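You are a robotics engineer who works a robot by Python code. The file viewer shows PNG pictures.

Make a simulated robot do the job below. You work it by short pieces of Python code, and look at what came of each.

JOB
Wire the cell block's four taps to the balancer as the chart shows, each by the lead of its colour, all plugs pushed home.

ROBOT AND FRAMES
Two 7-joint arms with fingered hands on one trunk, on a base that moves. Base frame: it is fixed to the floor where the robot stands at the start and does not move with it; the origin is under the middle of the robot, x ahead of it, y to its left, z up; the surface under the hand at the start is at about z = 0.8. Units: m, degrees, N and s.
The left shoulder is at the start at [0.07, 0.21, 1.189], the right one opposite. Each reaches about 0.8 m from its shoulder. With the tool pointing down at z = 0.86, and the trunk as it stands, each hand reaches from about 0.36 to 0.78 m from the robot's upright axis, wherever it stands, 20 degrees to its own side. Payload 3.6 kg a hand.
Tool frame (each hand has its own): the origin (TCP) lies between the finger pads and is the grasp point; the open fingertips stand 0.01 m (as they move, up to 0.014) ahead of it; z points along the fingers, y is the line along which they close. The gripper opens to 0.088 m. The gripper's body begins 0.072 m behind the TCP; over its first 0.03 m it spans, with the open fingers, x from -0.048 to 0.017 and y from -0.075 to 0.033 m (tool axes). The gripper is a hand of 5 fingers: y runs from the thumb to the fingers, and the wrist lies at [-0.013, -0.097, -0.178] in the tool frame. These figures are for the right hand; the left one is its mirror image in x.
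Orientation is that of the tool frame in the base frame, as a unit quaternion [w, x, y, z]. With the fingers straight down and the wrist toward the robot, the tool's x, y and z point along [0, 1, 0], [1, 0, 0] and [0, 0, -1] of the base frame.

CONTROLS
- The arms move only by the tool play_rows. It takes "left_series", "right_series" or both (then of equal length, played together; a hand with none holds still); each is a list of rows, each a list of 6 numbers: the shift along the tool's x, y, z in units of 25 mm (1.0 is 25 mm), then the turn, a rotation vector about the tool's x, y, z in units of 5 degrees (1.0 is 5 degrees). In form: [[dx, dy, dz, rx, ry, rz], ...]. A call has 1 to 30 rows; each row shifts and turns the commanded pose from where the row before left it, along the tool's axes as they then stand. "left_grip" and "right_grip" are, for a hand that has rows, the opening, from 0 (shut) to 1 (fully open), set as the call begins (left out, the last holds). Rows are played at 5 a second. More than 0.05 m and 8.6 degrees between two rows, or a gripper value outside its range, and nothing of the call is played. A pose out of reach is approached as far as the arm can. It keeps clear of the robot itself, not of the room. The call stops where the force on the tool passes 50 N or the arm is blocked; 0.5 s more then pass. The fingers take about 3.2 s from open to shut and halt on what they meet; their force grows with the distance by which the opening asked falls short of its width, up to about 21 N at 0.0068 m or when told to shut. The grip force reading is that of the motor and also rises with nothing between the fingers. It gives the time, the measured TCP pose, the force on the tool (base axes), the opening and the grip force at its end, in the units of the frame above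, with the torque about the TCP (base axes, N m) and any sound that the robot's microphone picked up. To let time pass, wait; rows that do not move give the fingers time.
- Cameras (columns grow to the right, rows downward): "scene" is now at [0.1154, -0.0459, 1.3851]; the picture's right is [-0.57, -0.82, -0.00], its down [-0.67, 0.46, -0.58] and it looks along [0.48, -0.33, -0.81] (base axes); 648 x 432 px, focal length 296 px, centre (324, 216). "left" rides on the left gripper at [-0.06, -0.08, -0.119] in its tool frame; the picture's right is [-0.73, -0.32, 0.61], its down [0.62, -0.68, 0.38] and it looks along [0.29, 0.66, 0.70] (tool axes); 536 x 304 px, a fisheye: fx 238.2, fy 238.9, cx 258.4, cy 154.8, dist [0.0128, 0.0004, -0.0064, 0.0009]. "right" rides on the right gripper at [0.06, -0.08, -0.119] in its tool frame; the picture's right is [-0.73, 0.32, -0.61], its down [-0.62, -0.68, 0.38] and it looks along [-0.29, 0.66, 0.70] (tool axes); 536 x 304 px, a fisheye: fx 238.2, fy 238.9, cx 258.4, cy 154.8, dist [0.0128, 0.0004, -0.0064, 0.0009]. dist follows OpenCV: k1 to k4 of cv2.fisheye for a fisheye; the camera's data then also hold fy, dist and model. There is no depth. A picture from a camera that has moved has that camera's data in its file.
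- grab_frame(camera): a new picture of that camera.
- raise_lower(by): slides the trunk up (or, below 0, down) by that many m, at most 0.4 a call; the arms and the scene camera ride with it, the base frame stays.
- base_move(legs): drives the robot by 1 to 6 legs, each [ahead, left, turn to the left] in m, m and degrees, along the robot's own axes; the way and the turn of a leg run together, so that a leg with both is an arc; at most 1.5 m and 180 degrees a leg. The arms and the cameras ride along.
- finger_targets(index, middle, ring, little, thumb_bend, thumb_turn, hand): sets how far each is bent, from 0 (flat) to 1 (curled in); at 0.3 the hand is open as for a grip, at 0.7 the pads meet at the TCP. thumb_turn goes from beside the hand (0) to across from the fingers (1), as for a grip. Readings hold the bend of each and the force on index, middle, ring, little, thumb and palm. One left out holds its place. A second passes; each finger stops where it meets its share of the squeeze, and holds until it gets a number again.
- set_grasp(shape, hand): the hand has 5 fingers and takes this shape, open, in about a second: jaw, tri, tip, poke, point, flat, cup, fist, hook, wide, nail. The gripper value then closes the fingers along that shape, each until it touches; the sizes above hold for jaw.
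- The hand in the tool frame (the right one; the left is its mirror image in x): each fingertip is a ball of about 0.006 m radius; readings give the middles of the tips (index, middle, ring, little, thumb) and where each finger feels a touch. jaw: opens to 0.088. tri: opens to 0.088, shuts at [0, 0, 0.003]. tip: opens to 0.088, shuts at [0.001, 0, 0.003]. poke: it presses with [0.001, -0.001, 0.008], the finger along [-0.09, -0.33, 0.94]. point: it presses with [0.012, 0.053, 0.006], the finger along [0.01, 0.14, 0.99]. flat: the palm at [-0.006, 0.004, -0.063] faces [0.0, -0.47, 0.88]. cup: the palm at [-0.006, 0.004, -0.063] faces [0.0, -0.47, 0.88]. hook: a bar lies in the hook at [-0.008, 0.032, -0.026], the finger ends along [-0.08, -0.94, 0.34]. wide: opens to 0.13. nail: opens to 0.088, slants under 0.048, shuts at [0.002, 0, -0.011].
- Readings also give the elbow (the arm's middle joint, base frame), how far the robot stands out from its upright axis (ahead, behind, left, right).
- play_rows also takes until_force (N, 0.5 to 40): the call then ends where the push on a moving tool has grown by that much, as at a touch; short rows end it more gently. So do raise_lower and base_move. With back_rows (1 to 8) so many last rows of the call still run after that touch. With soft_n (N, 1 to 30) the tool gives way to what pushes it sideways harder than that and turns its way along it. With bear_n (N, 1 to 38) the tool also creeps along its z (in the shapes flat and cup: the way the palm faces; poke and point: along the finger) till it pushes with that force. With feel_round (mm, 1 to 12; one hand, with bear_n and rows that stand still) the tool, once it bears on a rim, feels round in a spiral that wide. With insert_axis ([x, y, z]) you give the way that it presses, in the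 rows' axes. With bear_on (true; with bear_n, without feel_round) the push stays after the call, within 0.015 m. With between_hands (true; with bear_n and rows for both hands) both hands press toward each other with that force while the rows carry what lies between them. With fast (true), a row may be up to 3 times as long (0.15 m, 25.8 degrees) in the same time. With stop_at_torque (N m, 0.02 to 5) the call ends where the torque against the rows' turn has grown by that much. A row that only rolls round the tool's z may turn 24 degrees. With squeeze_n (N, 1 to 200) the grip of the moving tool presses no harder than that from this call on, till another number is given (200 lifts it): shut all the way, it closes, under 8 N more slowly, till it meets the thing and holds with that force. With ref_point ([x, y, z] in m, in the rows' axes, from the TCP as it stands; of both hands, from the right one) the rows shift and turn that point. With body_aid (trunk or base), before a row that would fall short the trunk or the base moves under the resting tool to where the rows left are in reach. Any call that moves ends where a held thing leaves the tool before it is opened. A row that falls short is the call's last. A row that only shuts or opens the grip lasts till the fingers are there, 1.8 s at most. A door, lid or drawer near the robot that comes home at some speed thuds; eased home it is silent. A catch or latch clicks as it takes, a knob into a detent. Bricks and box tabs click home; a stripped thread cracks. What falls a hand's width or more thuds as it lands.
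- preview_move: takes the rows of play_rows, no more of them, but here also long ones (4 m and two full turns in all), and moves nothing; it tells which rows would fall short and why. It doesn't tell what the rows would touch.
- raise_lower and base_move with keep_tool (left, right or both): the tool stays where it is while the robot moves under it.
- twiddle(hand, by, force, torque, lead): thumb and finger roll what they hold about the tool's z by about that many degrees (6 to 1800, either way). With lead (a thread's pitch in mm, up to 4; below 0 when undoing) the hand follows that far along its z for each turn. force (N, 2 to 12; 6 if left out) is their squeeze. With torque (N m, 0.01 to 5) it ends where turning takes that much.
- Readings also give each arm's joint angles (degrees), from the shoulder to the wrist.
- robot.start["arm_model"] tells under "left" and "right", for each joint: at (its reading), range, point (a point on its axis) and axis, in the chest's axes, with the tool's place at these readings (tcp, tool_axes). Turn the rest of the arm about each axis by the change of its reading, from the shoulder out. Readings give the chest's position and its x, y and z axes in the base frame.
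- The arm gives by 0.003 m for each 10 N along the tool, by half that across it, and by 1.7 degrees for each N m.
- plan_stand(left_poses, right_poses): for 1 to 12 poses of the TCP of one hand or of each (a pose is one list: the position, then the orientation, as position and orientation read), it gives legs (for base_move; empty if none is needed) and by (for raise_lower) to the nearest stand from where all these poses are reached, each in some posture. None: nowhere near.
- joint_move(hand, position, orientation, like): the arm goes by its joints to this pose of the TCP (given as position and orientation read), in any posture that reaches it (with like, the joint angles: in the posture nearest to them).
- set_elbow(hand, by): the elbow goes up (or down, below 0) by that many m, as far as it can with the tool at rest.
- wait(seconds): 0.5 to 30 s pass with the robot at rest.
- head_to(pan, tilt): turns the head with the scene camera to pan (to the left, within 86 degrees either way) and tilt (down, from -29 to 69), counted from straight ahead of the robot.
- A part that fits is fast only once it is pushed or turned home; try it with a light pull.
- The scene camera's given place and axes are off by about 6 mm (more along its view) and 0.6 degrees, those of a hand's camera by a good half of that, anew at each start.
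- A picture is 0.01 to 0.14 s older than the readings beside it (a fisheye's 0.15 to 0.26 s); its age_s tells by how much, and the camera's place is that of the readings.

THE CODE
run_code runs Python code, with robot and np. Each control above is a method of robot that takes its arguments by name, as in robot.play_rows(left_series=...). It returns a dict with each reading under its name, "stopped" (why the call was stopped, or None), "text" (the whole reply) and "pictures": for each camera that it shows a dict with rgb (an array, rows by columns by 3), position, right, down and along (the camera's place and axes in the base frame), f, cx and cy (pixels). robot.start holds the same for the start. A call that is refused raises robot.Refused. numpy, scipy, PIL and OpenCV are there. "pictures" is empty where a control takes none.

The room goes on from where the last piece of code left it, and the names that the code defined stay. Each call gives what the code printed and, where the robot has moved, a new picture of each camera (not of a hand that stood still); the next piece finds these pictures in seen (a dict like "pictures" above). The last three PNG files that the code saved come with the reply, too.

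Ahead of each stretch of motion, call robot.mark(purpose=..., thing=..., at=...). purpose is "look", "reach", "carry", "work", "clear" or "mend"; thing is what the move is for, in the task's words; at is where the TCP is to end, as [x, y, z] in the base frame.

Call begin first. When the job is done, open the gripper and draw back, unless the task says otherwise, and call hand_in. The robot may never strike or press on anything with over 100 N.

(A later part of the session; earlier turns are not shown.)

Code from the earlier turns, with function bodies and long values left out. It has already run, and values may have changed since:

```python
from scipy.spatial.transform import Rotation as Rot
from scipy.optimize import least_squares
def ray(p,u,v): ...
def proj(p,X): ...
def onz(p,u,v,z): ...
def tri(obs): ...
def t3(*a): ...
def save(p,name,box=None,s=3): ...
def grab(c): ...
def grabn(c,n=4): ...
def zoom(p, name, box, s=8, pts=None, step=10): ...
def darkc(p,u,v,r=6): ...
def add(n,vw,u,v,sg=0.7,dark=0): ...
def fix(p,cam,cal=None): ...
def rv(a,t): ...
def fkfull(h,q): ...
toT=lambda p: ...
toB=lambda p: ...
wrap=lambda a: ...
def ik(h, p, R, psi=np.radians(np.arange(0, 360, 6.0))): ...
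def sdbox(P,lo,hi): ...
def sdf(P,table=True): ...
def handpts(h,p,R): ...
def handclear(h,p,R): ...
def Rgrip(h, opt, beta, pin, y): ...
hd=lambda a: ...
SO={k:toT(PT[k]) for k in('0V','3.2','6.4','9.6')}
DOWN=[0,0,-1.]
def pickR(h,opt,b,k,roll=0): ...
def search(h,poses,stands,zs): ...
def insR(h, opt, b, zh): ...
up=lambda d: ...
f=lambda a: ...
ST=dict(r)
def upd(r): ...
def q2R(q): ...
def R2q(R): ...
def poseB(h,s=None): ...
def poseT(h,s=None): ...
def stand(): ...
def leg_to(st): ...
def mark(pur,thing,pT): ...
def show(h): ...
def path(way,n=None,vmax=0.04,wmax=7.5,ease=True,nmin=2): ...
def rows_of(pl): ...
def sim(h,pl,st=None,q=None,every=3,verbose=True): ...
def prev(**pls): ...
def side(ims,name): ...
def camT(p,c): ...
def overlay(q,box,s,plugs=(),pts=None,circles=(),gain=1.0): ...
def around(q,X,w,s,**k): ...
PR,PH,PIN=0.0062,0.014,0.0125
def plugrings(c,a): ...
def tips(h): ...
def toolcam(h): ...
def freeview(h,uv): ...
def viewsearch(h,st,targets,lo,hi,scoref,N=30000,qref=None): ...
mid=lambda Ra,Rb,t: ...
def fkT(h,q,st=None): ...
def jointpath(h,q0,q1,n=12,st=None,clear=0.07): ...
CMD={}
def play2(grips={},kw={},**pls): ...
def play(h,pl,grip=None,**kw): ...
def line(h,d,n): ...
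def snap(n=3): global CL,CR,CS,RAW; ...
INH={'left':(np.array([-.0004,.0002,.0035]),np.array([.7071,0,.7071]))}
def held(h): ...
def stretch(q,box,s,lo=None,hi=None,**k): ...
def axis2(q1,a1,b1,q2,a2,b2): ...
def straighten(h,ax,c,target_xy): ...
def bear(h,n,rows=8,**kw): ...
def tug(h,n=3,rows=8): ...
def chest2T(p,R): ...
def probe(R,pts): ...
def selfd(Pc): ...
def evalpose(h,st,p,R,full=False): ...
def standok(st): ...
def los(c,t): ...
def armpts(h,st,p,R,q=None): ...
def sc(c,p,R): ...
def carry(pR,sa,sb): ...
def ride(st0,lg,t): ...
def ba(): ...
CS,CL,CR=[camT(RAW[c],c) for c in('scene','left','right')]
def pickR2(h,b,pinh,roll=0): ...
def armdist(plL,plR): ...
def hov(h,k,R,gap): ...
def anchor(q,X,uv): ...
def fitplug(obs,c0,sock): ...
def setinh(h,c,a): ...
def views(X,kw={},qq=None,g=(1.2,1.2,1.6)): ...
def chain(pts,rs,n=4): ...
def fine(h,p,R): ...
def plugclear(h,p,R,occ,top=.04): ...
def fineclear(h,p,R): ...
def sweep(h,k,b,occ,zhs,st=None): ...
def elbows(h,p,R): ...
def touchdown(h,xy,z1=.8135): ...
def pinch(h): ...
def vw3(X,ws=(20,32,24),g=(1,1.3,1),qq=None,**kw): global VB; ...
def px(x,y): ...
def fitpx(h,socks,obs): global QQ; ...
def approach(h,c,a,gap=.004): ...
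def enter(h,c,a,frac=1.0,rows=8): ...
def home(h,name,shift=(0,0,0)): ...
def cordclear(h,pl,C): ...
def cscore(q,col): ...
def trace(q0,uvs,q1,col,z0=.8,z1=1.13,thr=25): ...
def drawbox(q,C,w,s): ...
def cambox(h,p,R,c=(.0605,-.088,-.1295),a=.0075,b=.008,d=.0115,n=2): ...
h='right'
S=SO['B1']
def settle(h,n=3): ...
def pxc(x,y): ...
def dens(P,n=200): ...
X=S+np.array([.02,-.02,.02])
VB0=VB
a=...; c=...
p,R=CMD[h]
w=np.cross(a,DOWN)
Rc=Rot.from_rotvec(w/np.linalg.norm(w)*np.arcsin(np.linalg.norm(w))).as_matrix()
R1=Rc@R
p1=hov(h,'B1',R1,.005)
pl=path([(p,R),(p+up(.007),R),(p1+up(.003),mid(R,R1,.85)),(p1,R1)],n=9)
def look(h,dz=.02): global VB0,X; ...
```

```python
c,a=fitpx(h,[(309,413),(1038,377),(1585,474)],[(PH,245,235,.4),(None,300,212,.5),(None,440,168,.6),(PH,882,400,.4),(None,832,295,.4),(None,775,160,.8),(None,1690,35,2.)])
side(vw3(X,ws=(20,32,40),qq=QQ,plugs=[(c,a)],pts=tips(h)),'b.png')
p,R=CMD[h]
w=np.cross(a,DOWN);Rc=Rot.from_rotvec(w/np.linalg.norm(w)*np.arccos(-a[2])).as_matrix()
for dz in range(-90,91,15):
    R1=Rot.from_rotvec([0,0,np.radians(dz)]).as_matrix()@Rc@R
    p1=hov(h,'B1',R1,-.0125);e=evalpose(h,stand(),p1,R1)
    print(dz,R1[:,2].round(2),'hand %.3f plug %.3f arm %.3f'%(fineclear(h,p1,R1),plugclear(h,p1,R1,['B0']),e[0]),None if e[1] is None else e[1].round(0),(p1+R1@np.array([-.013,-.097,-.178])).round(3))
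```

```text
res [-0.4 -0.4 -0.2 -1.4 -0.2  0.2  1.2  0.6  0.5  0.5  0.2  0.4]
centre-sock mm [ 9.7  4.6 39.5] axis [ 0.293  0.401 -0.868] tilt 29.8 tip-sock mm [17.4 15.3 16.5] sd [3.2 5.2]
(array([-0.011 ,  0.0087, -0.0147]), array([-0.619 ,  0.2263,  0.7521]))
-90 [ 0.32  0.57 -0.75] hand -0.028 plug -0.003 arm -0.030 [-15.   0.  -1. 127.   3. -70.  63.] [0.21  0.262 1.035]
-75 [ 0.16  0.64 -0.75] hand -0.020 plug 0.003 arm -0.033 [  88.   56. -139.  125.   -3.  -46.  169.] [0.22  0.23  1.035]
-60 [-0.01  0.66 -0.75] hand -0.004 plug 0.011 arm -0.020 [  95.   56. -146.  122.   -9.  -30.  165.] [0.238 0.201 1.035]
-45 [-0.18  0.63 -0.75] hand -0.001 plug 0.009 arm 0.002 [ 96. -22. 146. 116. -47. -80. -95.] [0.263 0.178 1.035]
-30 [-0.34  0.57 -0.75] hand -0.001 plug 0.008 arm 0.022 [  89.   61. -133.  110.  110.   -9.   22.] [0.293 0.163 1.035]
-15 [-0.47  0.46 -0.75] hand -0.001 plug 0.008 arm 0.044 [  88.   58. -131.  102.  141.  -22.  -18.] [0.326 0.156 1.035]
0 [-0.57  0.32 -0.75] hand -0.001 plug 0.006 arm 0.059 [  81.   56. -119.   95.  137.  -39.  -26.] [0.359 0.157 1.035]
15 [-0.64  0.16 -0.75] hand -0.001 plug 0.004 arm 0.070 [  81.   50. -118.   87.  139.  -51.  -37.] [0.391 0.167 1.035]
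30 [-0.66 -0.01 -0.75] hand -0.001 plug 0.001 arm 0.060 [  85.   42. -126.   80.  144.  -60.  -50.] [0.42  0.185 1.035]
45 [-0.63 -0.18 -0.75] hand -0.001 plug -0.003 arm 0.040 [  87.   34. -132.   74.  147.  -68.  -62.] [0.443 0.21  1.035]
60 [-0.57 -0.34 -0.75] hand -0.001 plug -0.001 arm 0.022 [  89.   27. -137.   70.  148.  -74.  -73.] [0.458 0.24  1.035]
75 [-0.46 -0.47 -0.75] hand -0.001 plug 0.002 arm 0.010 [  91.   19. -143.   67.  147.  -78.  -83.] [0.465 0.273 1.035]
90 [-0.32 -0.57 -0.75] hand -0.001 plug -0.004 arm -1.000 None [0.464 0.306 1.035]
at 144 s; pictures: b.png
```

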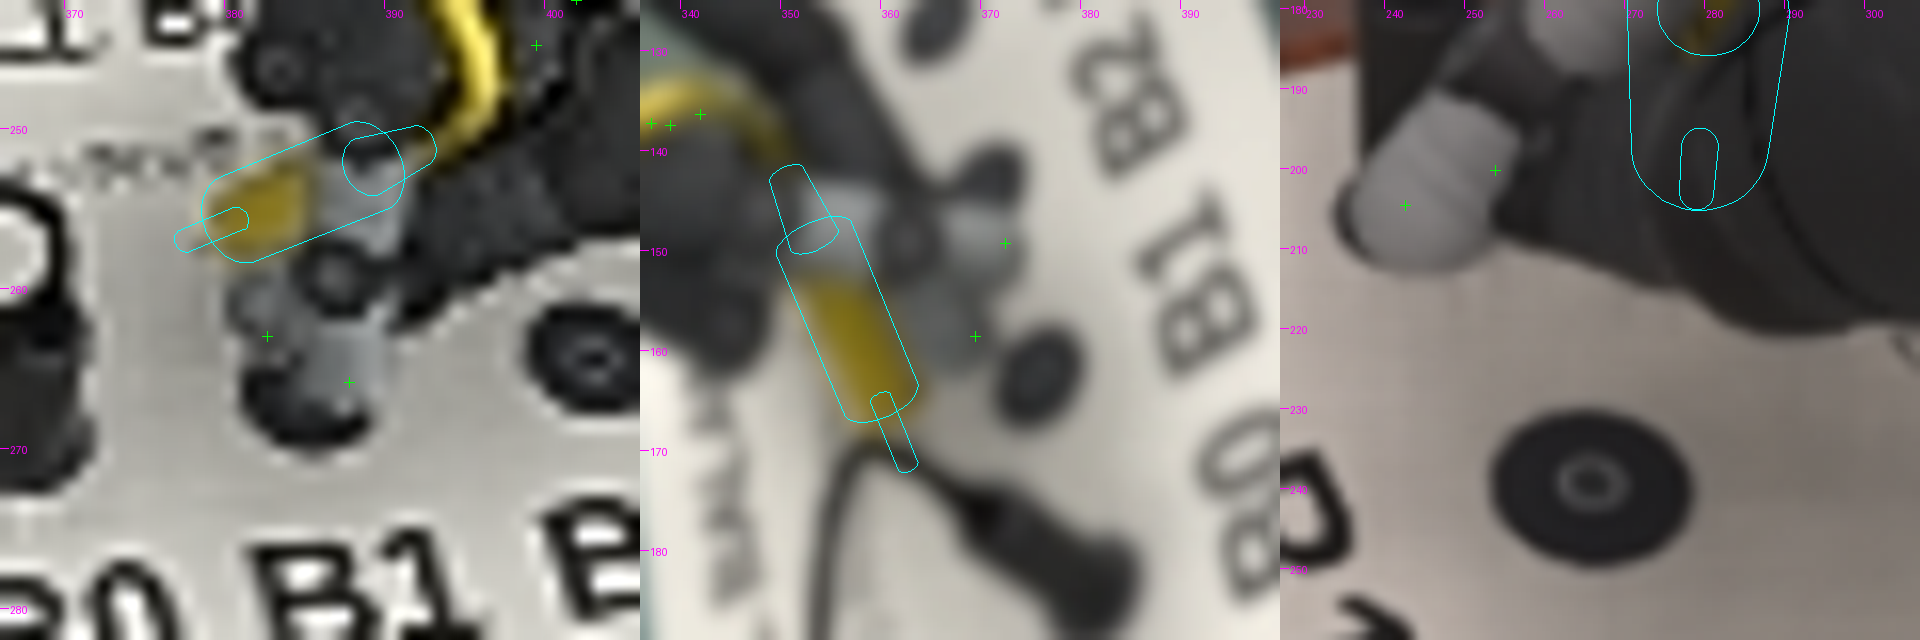

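```python
def fittouch(h,obs,T_,sg=.001):
    p,R=poseT(h);TT=p+np.array(T_)@R.T;o=[]
    for s,x,y,g in obs:
        i,u,v=px(x,y);o.append((QQ[i],s,u,v,g))
    def unp(x): return x[:3],np.r_[x[3:],-np.sqrt(max(1e-3,1-x[3]**2-x[4]**2))]
    def f(x):
        c,a=unp(x);r=[]
        for q,s,u,v,g in o:
            A,B=proj(q,np.array([c-.02*a,c+.02*a]));t=(B-A)/np.linalg.norm(B-A);n=np.array([-t[1],t[0]])
            r.append((np.array([u,v])-A)@n/g)
            if s is not None: r.append((np.array([u,v])-proj(q,c+s*a))@t/(2.5*g))
        d=TT-c;d-=np.outer(d@a,a)
        return np.r_[r,(np.linalg.norm(d,axis=1)-.005)/sg]
    s=least_squares(f,np.r_[held(h)[0],held(h)[1][:2]],x_scale=[.001]*3+[.05]*2);c,a=unp(s.x)
    print(s.fun.round(1),'\nc',((c-S)*1e3).round(1),a.round(3),'tilt',np.degrees(np.arccos(-a[2])).round(1),'s',((TT-c)@a*1e3).round(1),'sd',np.sqrt(np.diag(np.linalg.inv(s.jac.T@s.jac))).round(4))
    setinh(h,c,a);print(INH[h]);return c,a
T_=[t for t in ST[h+'_touch'] if t]
c,a=fittouch(h,[(PH,245,235,.4),(None,300,212,.5),(None,440,168,.6),(PH,882,400,.4),(None,832,295,.4),(None,775,160,.8),(None,1690,35,2.)],T_)
side(vw3(X,ws=(20,32,40),qq=QQ,plugs=[(c,a)],pts=tips(h)),'b.png')
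```

```text
[ 0.   0.1  0.6  0.1 -0.1  0.1  2.7  2.2  0.4  2.5  0.3  4.6] 
c [10.1  3.6 37.2] [ 0.345  0.356 -0.869] tilt 29.7 s [-14.2 -12.6 -11.1] sd [0.0019 0.0011 0.004  0.0501 0.1675]
(array([-0.0132,  0.0076, -0.0139]), array([-0.6695,  0.2301,  0.7063]))
at 144 s; pictures: b.png
```

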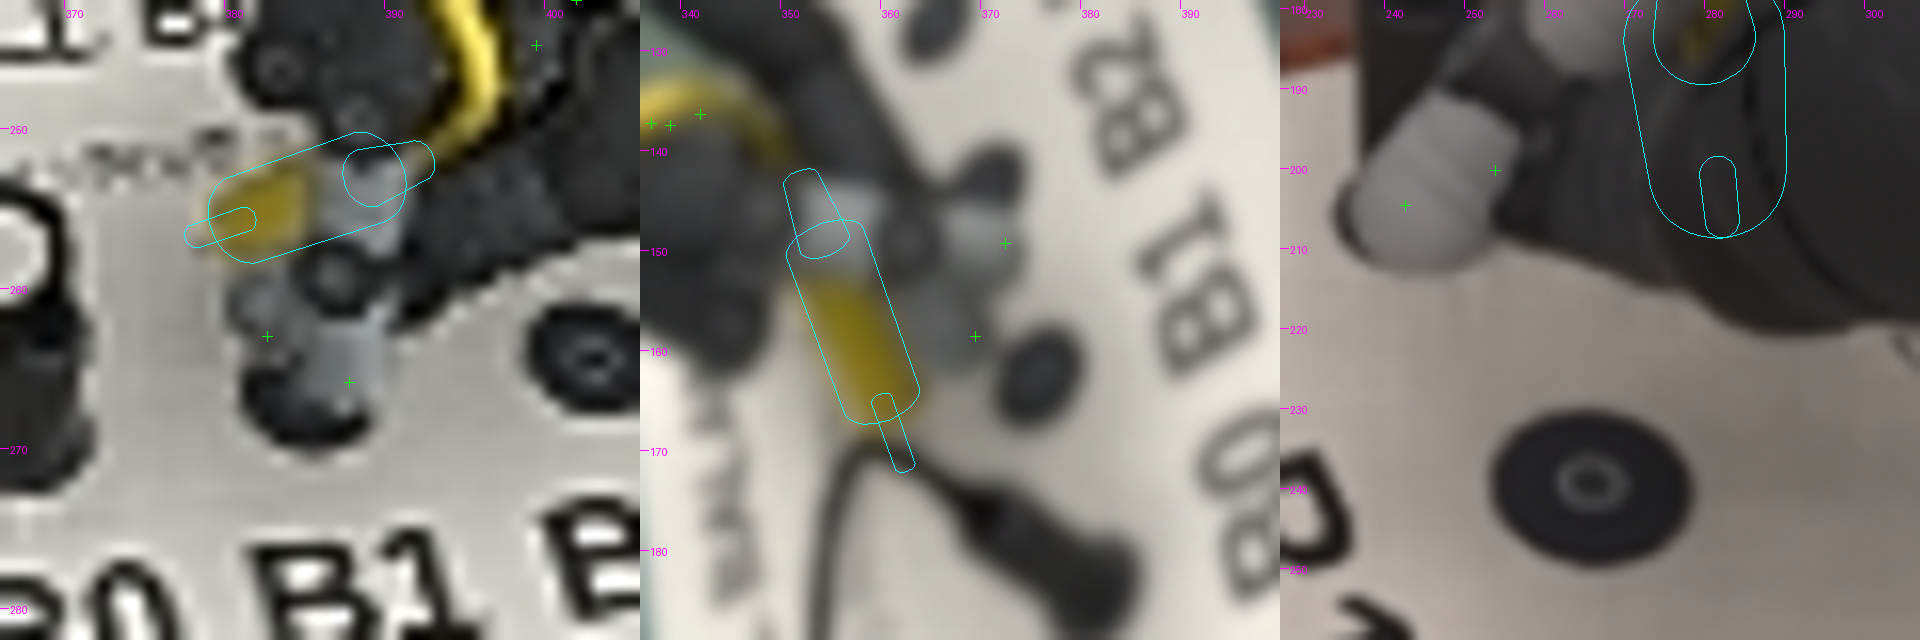

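```python
p,R=CMD[h]
a_=np.array([.33,.44,-.835]);a_/=np.linalg.norm(a_);setinh(h,c,a_)
w=np.cross(a_,DOWN);Rc=Rot.from_rotvec(w/np.linalg.norm(w)*np.arccos(-a_[2])).as_matrix()
R1=Rc@R;p1=hov(h,'B1',R1,.011)
pl=path([(p,R),(p1,R1)],n=7)
sim(h,pl,every=7);print([round(plugclear(h,*x,['B0'],.075),3) for x in pl],armdist([CMD['left']]*len(pl),pl))
mark('mend','yellow plug back to B1',p1)
play(h,pl);print(ST.get(h+'_touch'));look(h)
```

```text
0 [0.328 0.296 0.91 ] [ 43.  62. -75.  91. 150. -46. -60.] elb [ 0.09 -0.01  1.14] arm 0.048 self 0.152 hand 0.024 jm 14 dq 4
7 [0.318 0.292 0.913] [ 63.  59. -90.  98. 115. -53.  -7.] elb [ 0.13 -0.01  1.18] arm 0.054 self 0.149 hand 0.021 jm 28 dq 3
[np.float64(0.008), np.float64(0.008), np.float64(0.008), np.float64(0.008), np.float64(0.008), np.float64(0.008), np.float64(0.008), np.float64(0.008)] 0.15
right T [0.3174 0.2908 0.9122] F [0.4, 0.0, -0.7] M [0.02, -0.02, 0.03] open 0.0002 gf 14.7 ff [0.1, 15.0, 0.0, 0.0, 22.3, 0.0] q [62.6, 59.6, -89.2, 98.2, 113.9, -52.3, -6.6] elb [0.142 0.005 1.175] stopped None t 146.3
[None, [-0.0058, 0.0059, -0.0273], None, None, [-0.0022, -0.0023, -0.0174]]
[0.0039, -0.0094, -0.0015] [-0.0055, 0.0023, 0.0008]
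at 146 s; pictures: scene, right, b.png, a.png
```

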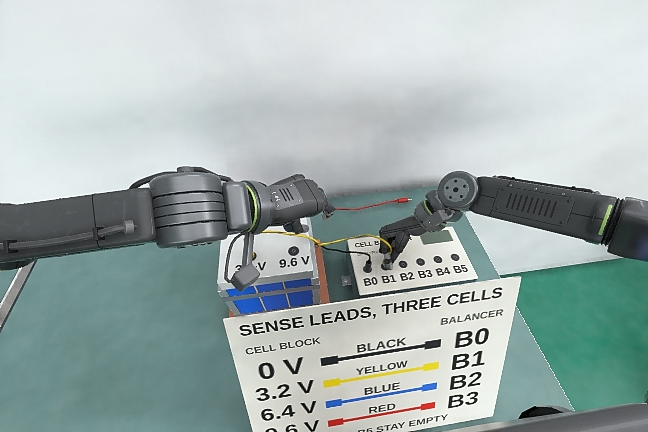

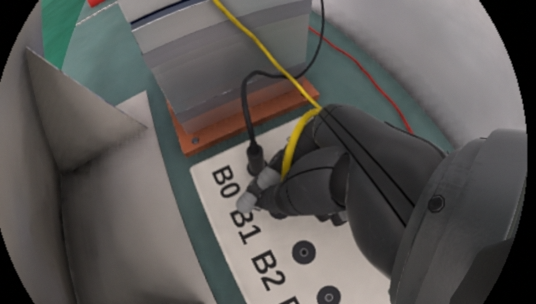

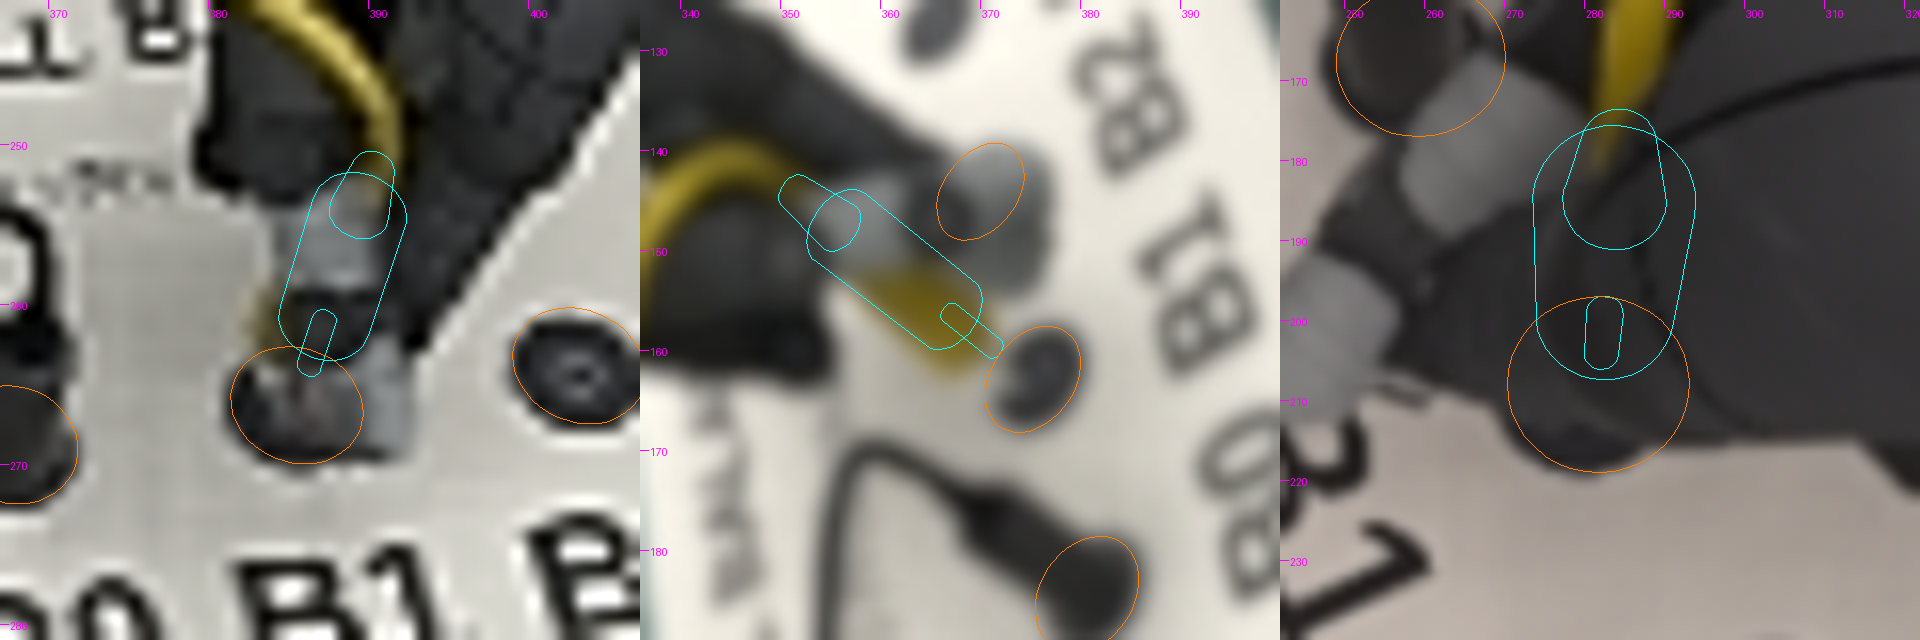

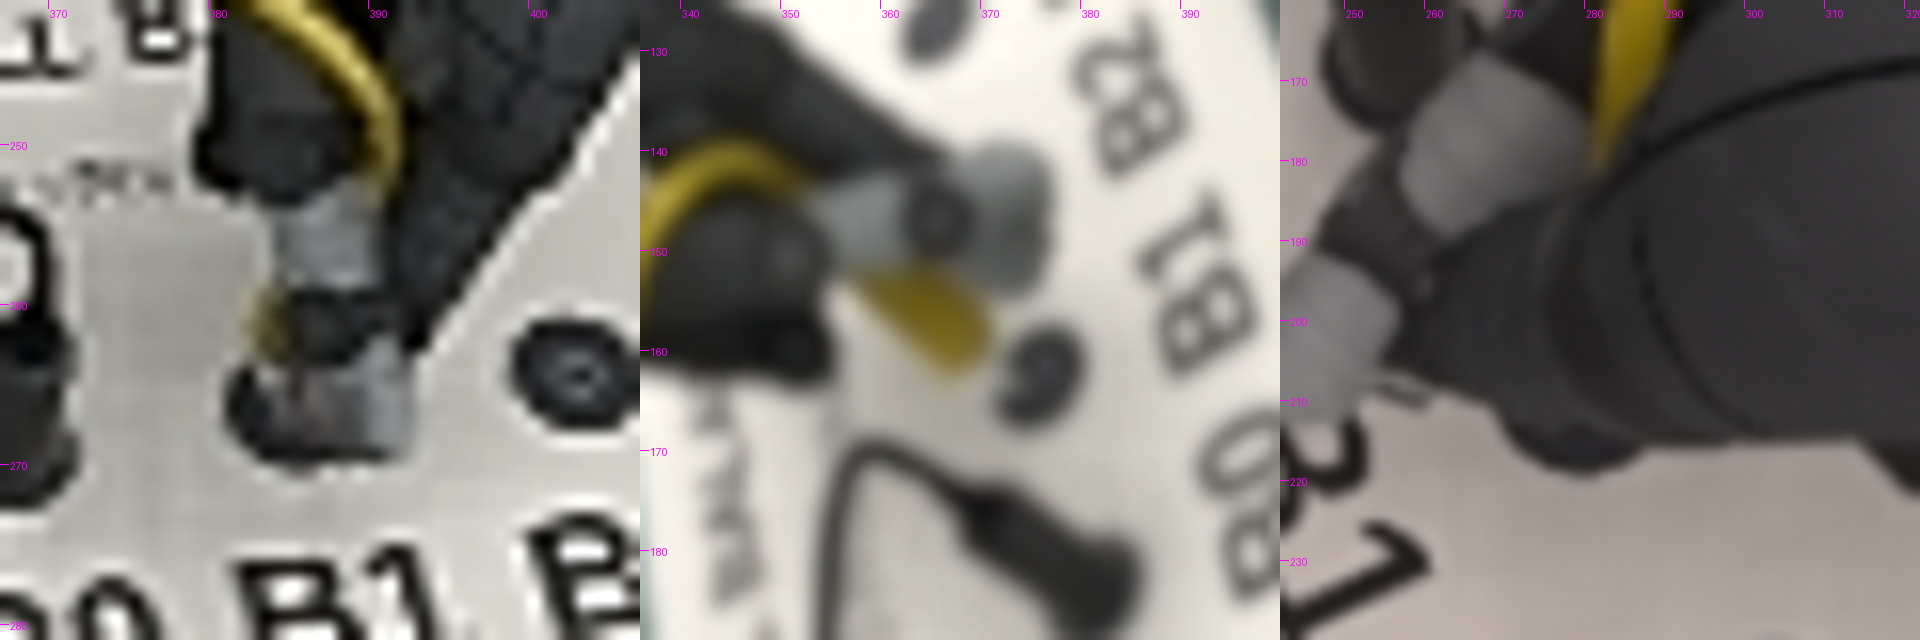

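```python
c,a=fitpx(h,[(294,413),(1038,377),(1590,385)],[(PH,285,338,.5),(None,378,190,.7),(PH,955,335,.3),(PH+PIN,1015,385,.5),(None,790,180,.7),(None,1602,150,2.)])
side(vw3(X,ws=(20,32,40),qq=QQ,plugs=[(c,a)],pts=tips(h)),'b.png')
snap(12)
side([stretch(CS,(376,250,398,272),36),stretch(CL,(352,145,382,175),26)],'c.png')
p,R=CMD[h]
for dz in (0,10,20,30):
    R1=Rot.from_rotvec([0,0,np.radians(dz)]).as_matrix()@R
    p1=hov(h,'B1',R1,-.0125);Pp,r_=fine(h,p1,R1);Pp,r_=Pp[26:],r_[26:]
    d=Pp-SO['B0'];d[:,2]-=np.clip(d[:,2],0,.04)
    print(dz,(np.linalg.norm(d,axis=1)-r_-.006).min(),(Pp[:,2]-r_).min()-.875,(Pp[:,2]-r_).argmin()+26,(p1+R1@np.array(ST[h+'_fingertips'][4]))[2]-.875)
```

```text
res [-0.3  0.3 -0.8  0.6 -0.5 -0.6  0.8  0.3  0.4  0.   0.1 -0. ]
centre-sock mm [ 0.1  2.9 37.4] axis [ 0.013  0.131 -0.991] tilt 7.6 tip-sock mm [ 0.5  6.4 11.2] sd [1.6 2.5]
(array([-0.0113,  0.0097, -0.0131]), array([-0.5188,  0.382 ,  0.7648]))
0 0.024860751209374754 0.00881046534924168 47 0.009763008608213886
10 0.02182971437090439 0.00881046534924168 47 0.009763008608213886
20 0.018806092545646517 0.00881046534924168 47 0.009763008608213886
30 0.015897783671258874 0.00881046534924168 47 0.009763008608213886
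at 146 s; pictures: b.png, c.png
```

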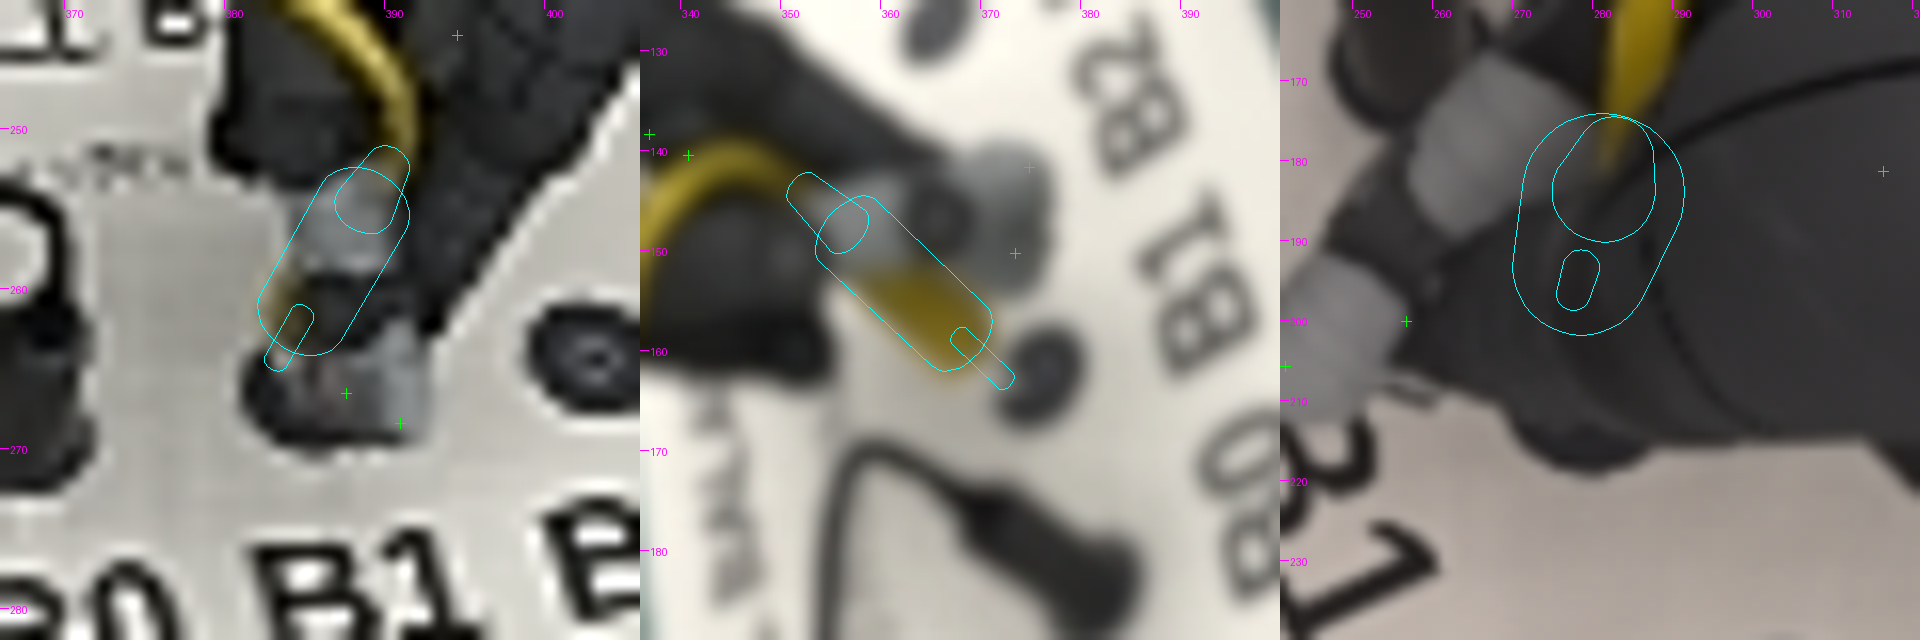

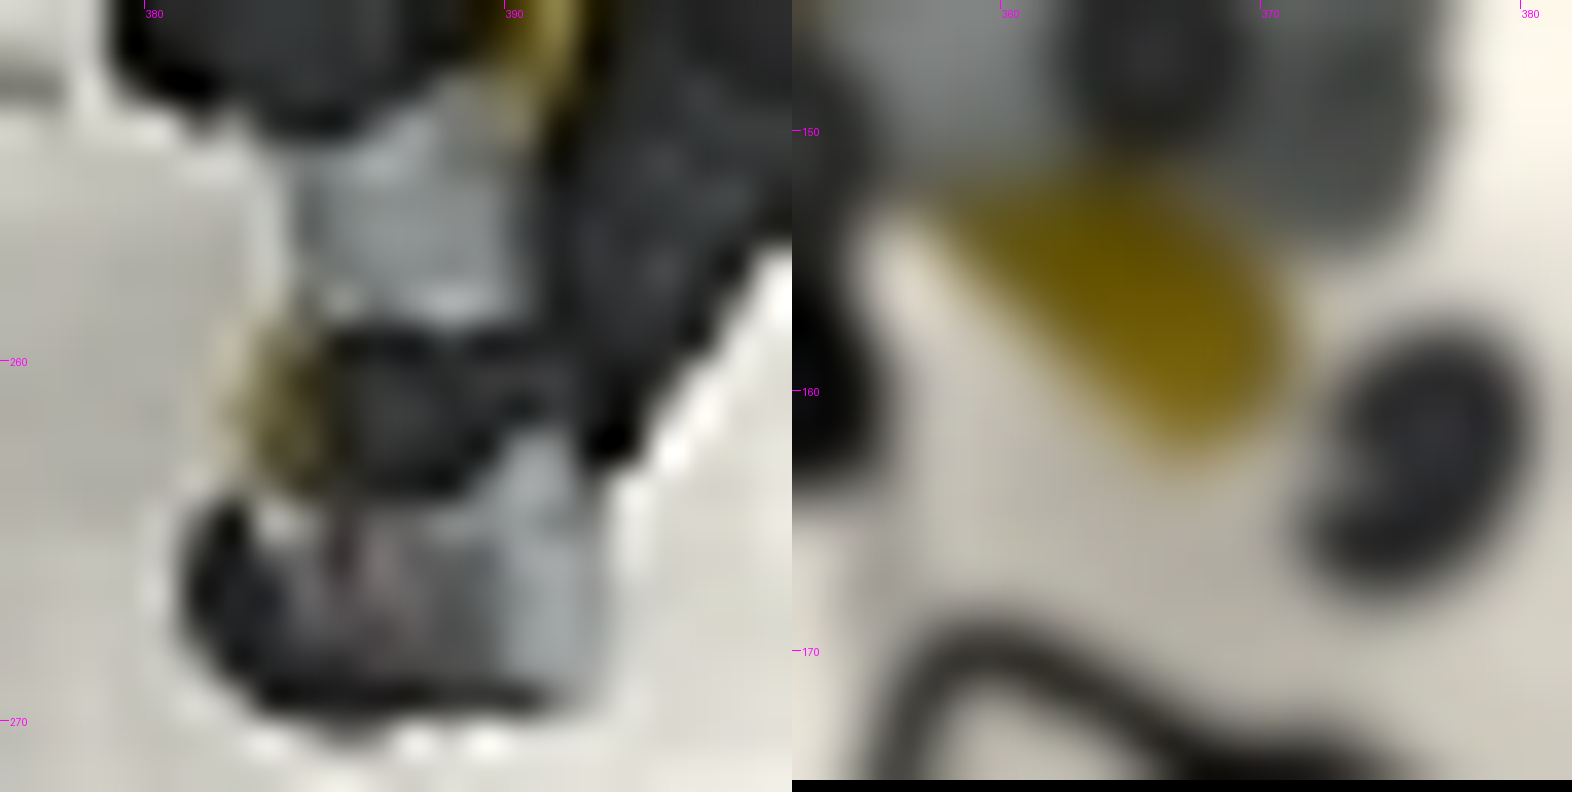

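```python
p,R=CMD[h]
_,R1=straighten(h,a,c,S);R1=Rot.from_rotvec([0,0,np.radians(12)]).as_matrix()@R1
p1=hov(h,'B1',R1,.005)
pl=path([(p,R),(p1,R1)],n=4);q=sim(h,pl,every=4);sim(h,[(p1-up(.018),R1)],q=q)
if prev(right=pl+[(p1-up(.018),R1)]):
    play(h,pl);print(ST.get(h+'_touch'));look(h)
```

```text
0 [0.318 0.292 0.913] [ 63.  59. -90.  98. 115. -53.  -7.] elb [ 0.13 -0.01  1.18] arm 0.054 self 0.149 hand 0.021 jm 28 dq 1
4 [0.317 0.285 0.906] [ 68.  54. -94.  94. 110. -62.  -9.] elb [0.16 0.01 1.18] arm 0.059 self 0.143 hand 0.016 jm 19 dq 1
0 [0.317 0.285 0.888] [ 66.  53. -93.  92. 109. -61. -11.] elb [0.16 0.01 1.17] arm 0.051 self 0.141 hand -0.002 jm 20 dq 3
every row is in reach
right T [0.3176 0.2845 0.9053] F [0.6, -1.1, -0.6] M [0.0, 0.0, 0.01] open 0.0002 gf 15.1 ff [0.0, 14.1, 0.0, 0.0, 21.6, 0.0] q [66.3, 54.3, -91.2, 95.0, 108.4, -62.1, -9.0] elb [0.164 0.026 1.176] stopped None t 147.6
[None, [-0.0062, 0.0054, -0.0269], None, None, [-0.0025, -0.0004, -0.017]]
[0.0039, -0.0094, -0.0015] [-0.0055, 0.0023, 0.0008]
at 148 s; pictures: scene, right, b.png, a.png
```

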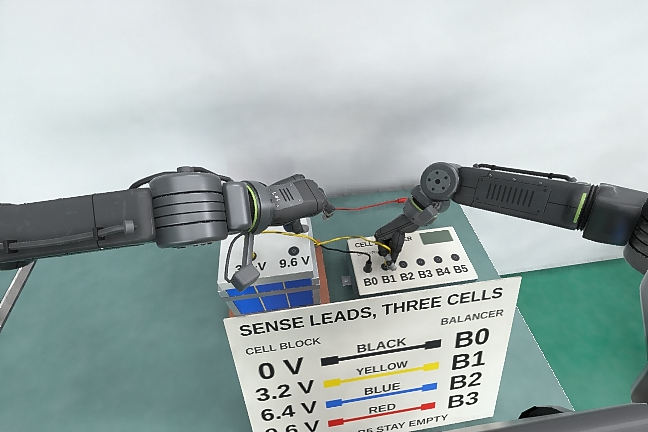

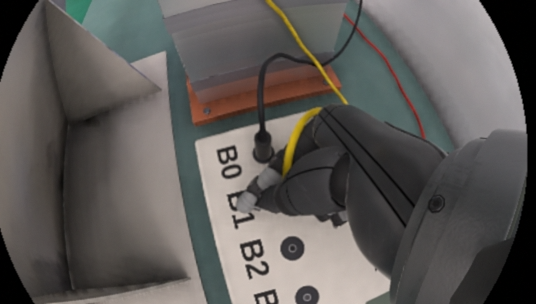

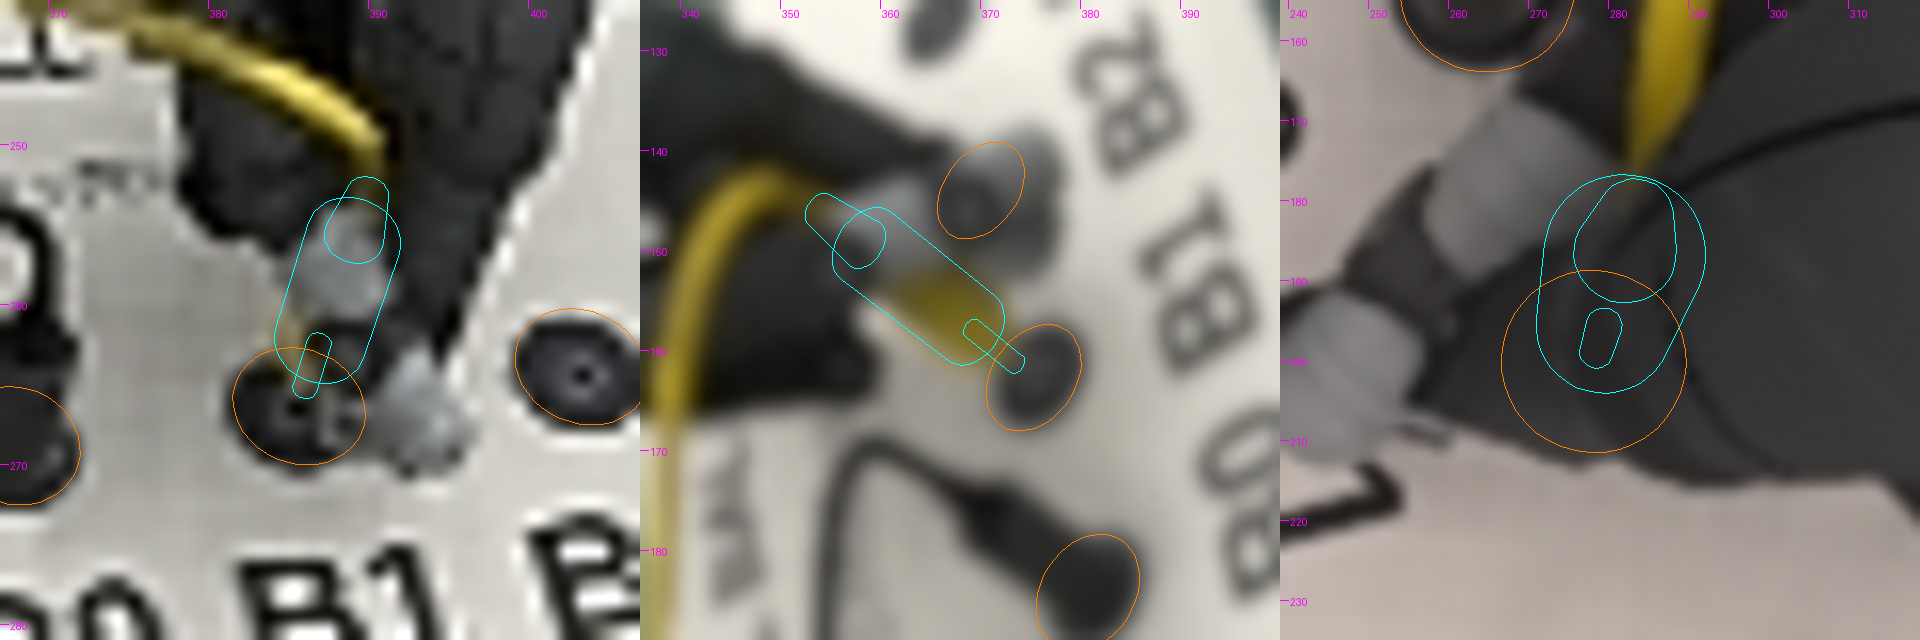

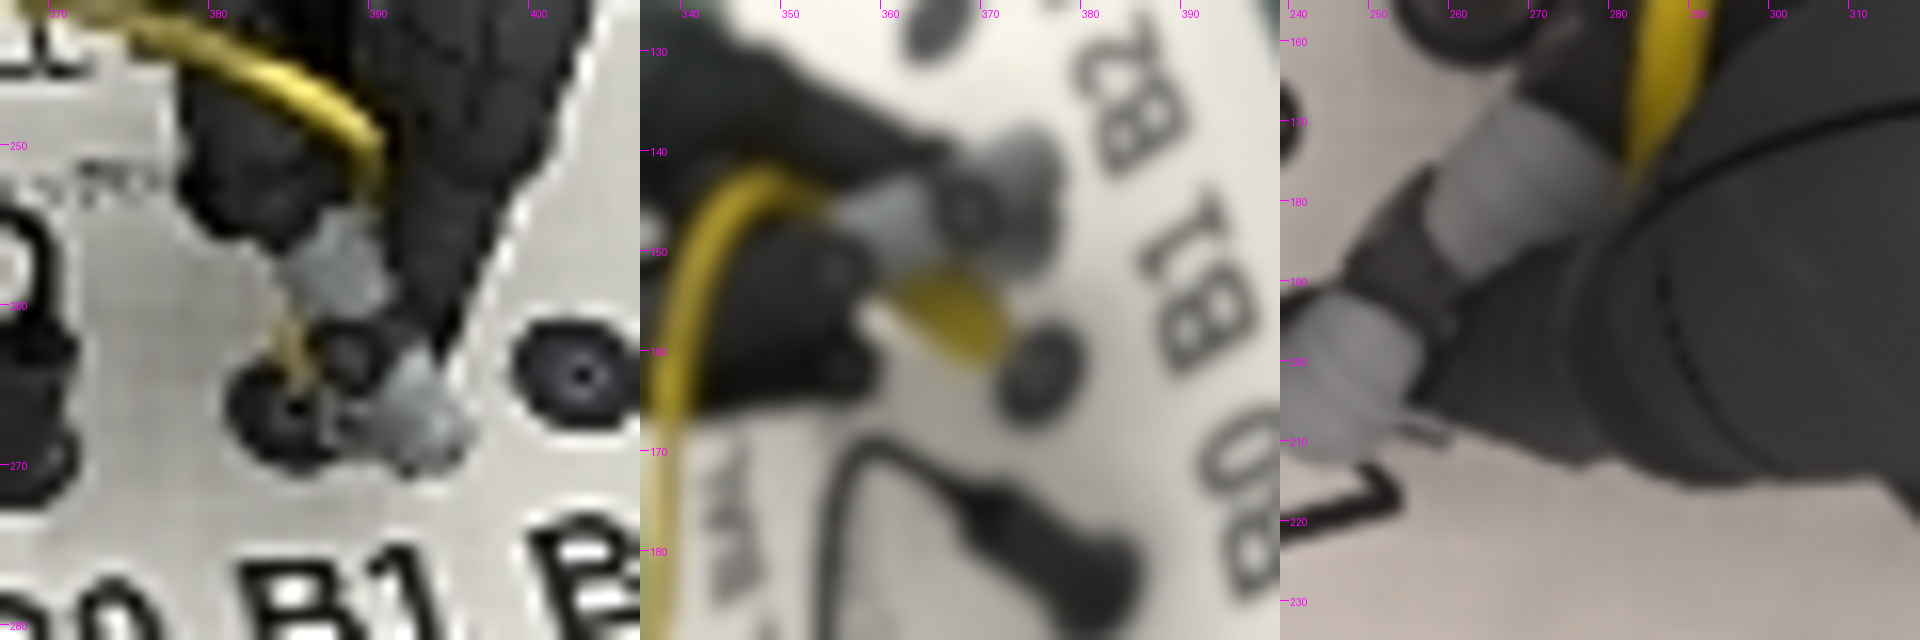

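```python
c,a=fitpx(h,[(295,412),(1039,375)],[(PH,317,350,.4),(None,368,195,.5),(PH,972,330,.3),(None,812,200,.5),(None,925,290,.5)])
mark('work','yellow plug into B1',CMD[h][0]-up(.008))
enter(h,c,a,.4);print(ST.get(h+'_touch'))
```

```text
res [-0.1  0.4 -0.   0.2 -0.2  0.1 -0.2  0.1 -0.1 -0.1]
centre-sock mm [ 1.5 -1.1 29.9] axis [ 0.016 -0.007 -1.   ] tilt 1.0 tip-sock mm [ 1.9 -1.3  3.4] sd [1.4 1.9]
(array([-0.0137,  0.0103, -0.0129]), array([-0.532 ,  0.3855,  0.7539]))
right T [0.3148 0.2856 0.9031] F [-2.4, -0.3, 1.9] M [-0.02, 0.02, 0.0] open 0.0002 gf 21.3 ff [0.0, 16.0, 0.0, 0.0, 31.9, 0.1] q [65.9, 54.2, -91.3, 95.0, 108.0, -61.7, -8.9] elb [0.167 0.023 1.175] stopped None t 150.1
pred centre [-0.7 -0.4 26.4]
[0.0031, -0.0109, -0.0033] [-0.0063, 0.0029, 0.0011]
[None, [-0.0042, 0.0051, -0.0269], None, None, [-0.0015, -0.0008, -0.0169]]
at 150 s; pictures: scene, right, b.png, a.png
```

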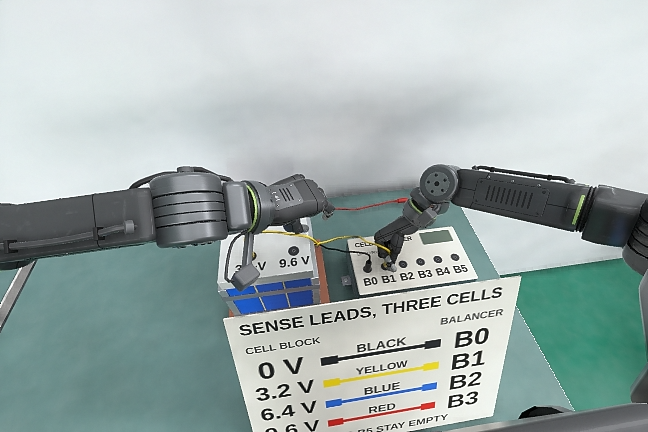

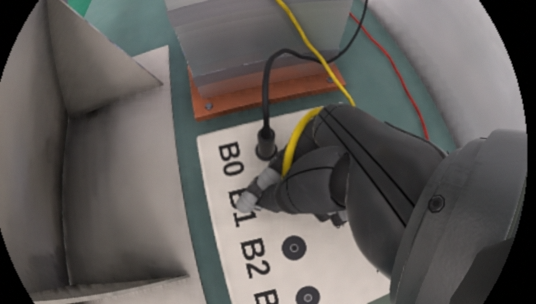

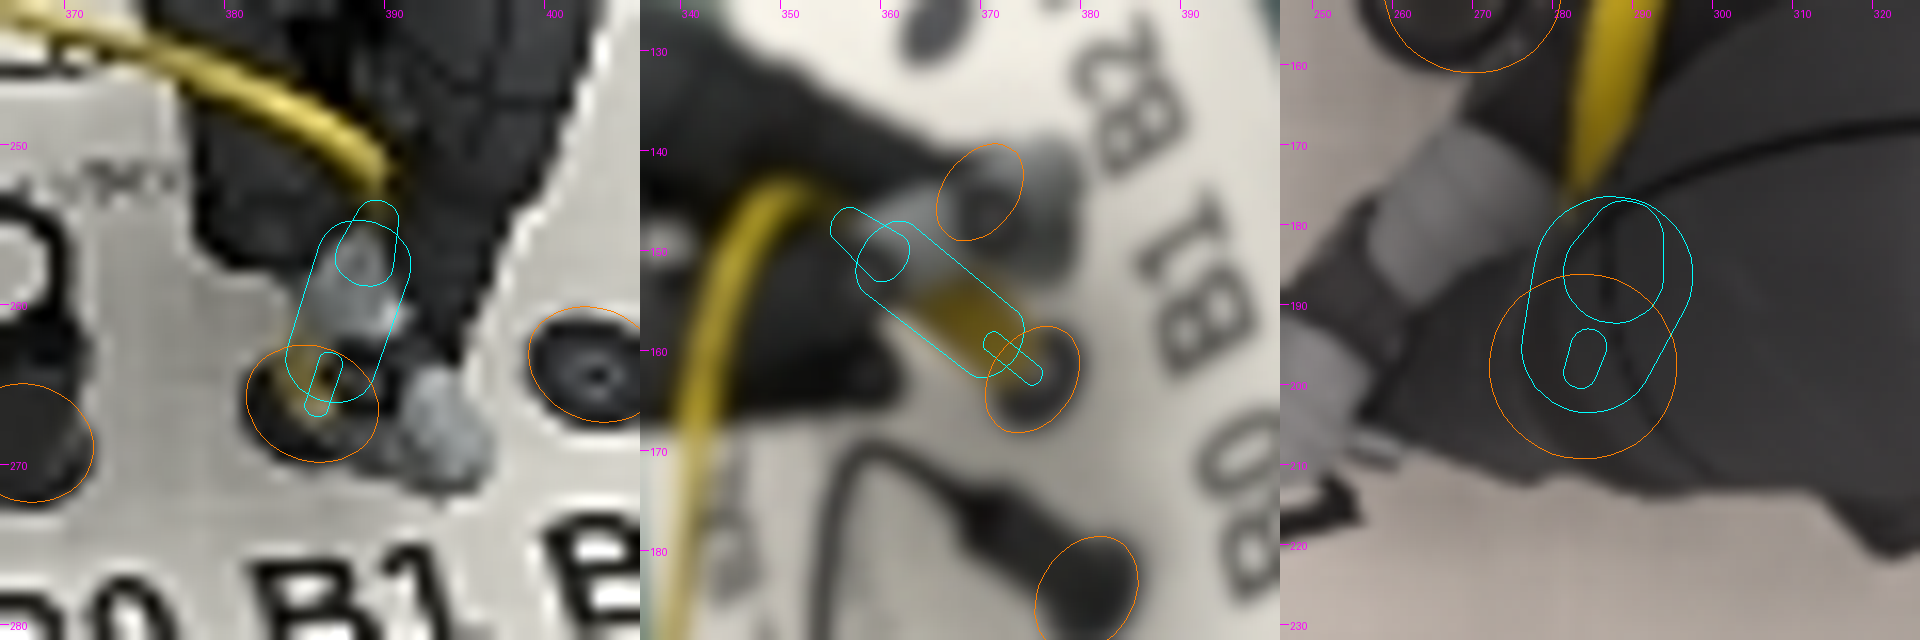

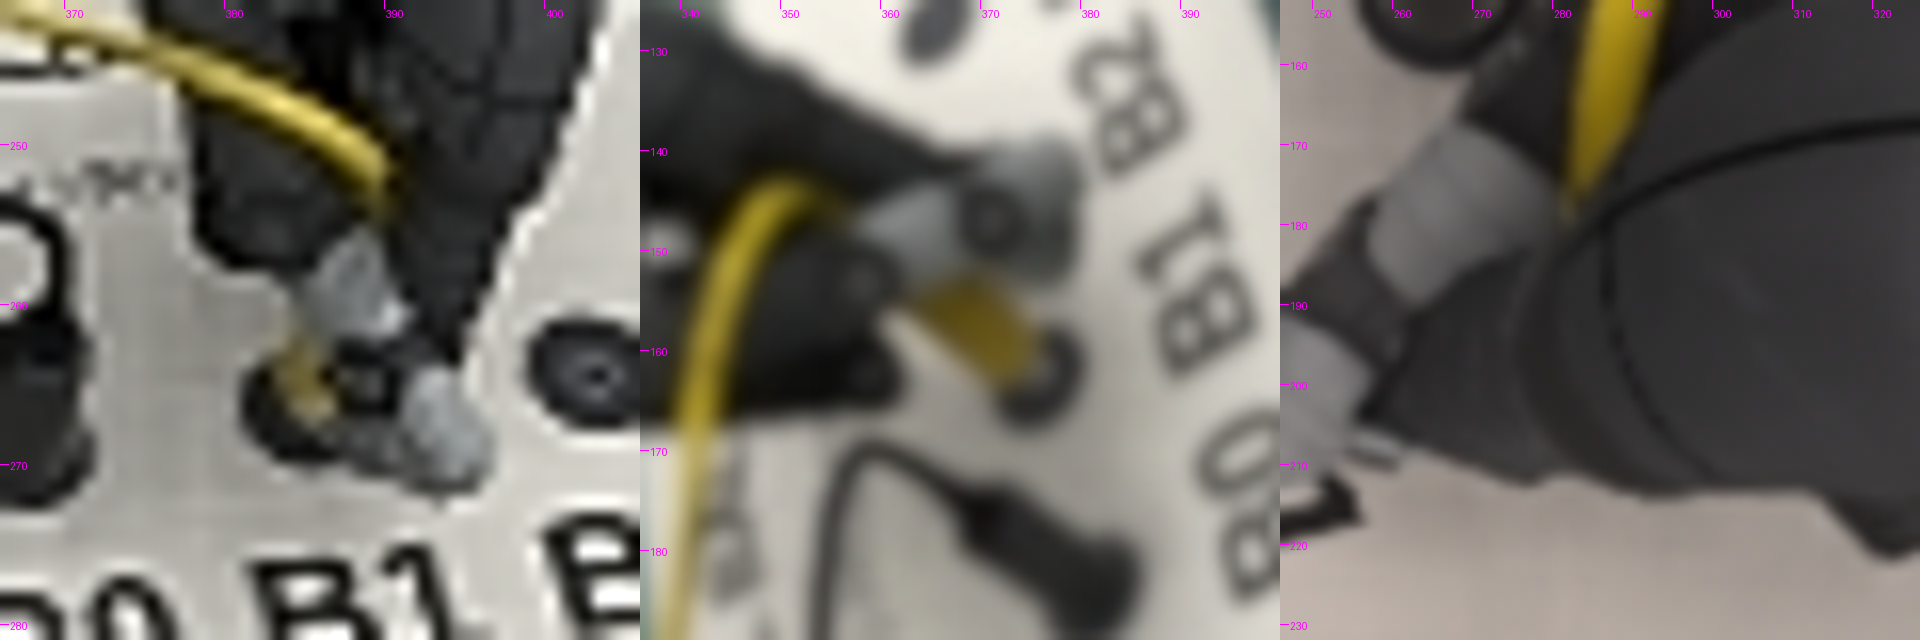

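```python
z0=poseT(h)[0][2]
mark('work','yellow plug in B1',CMD[h][0]-up(.01))
p,R=CMD[h]
r=play(h,[(p,R)]+[(p+np.array([-.0003,0,0]),R)]*5,bear_n=8,insert_axis=[float(x) for x in R.T@np.array(DOWN)]);print('sank',z0-poseT(h)[0][2],ST.get(h+'_touch'))
look(h)
```

```text
right T [0.3155 0.2857 0.9007] F [-2.1, -1.2, 1.3] M [-0.04, -0.02, 0.02] open 0.0002 gf 21.4 ff [0.1, 14.7, 0.0, 0.0, 30.8, 0.1] q [65.6, 54.0, -91.4, 94.8, 107.8, -61.5, -9.0] elb [0.167 0.028 1.171] stopped None t 151.2
sank 0.0024000000000000687 [None, [-0.0048, 0.0049, -0.0269], None, None, [-0.002, -0.001, -0.0168]]
[0.0031, -0.0109, -0.0033] [-0.0063, 0.0029, 0.0011]
at 151 s; pictures: scene, b.png, a.png
```

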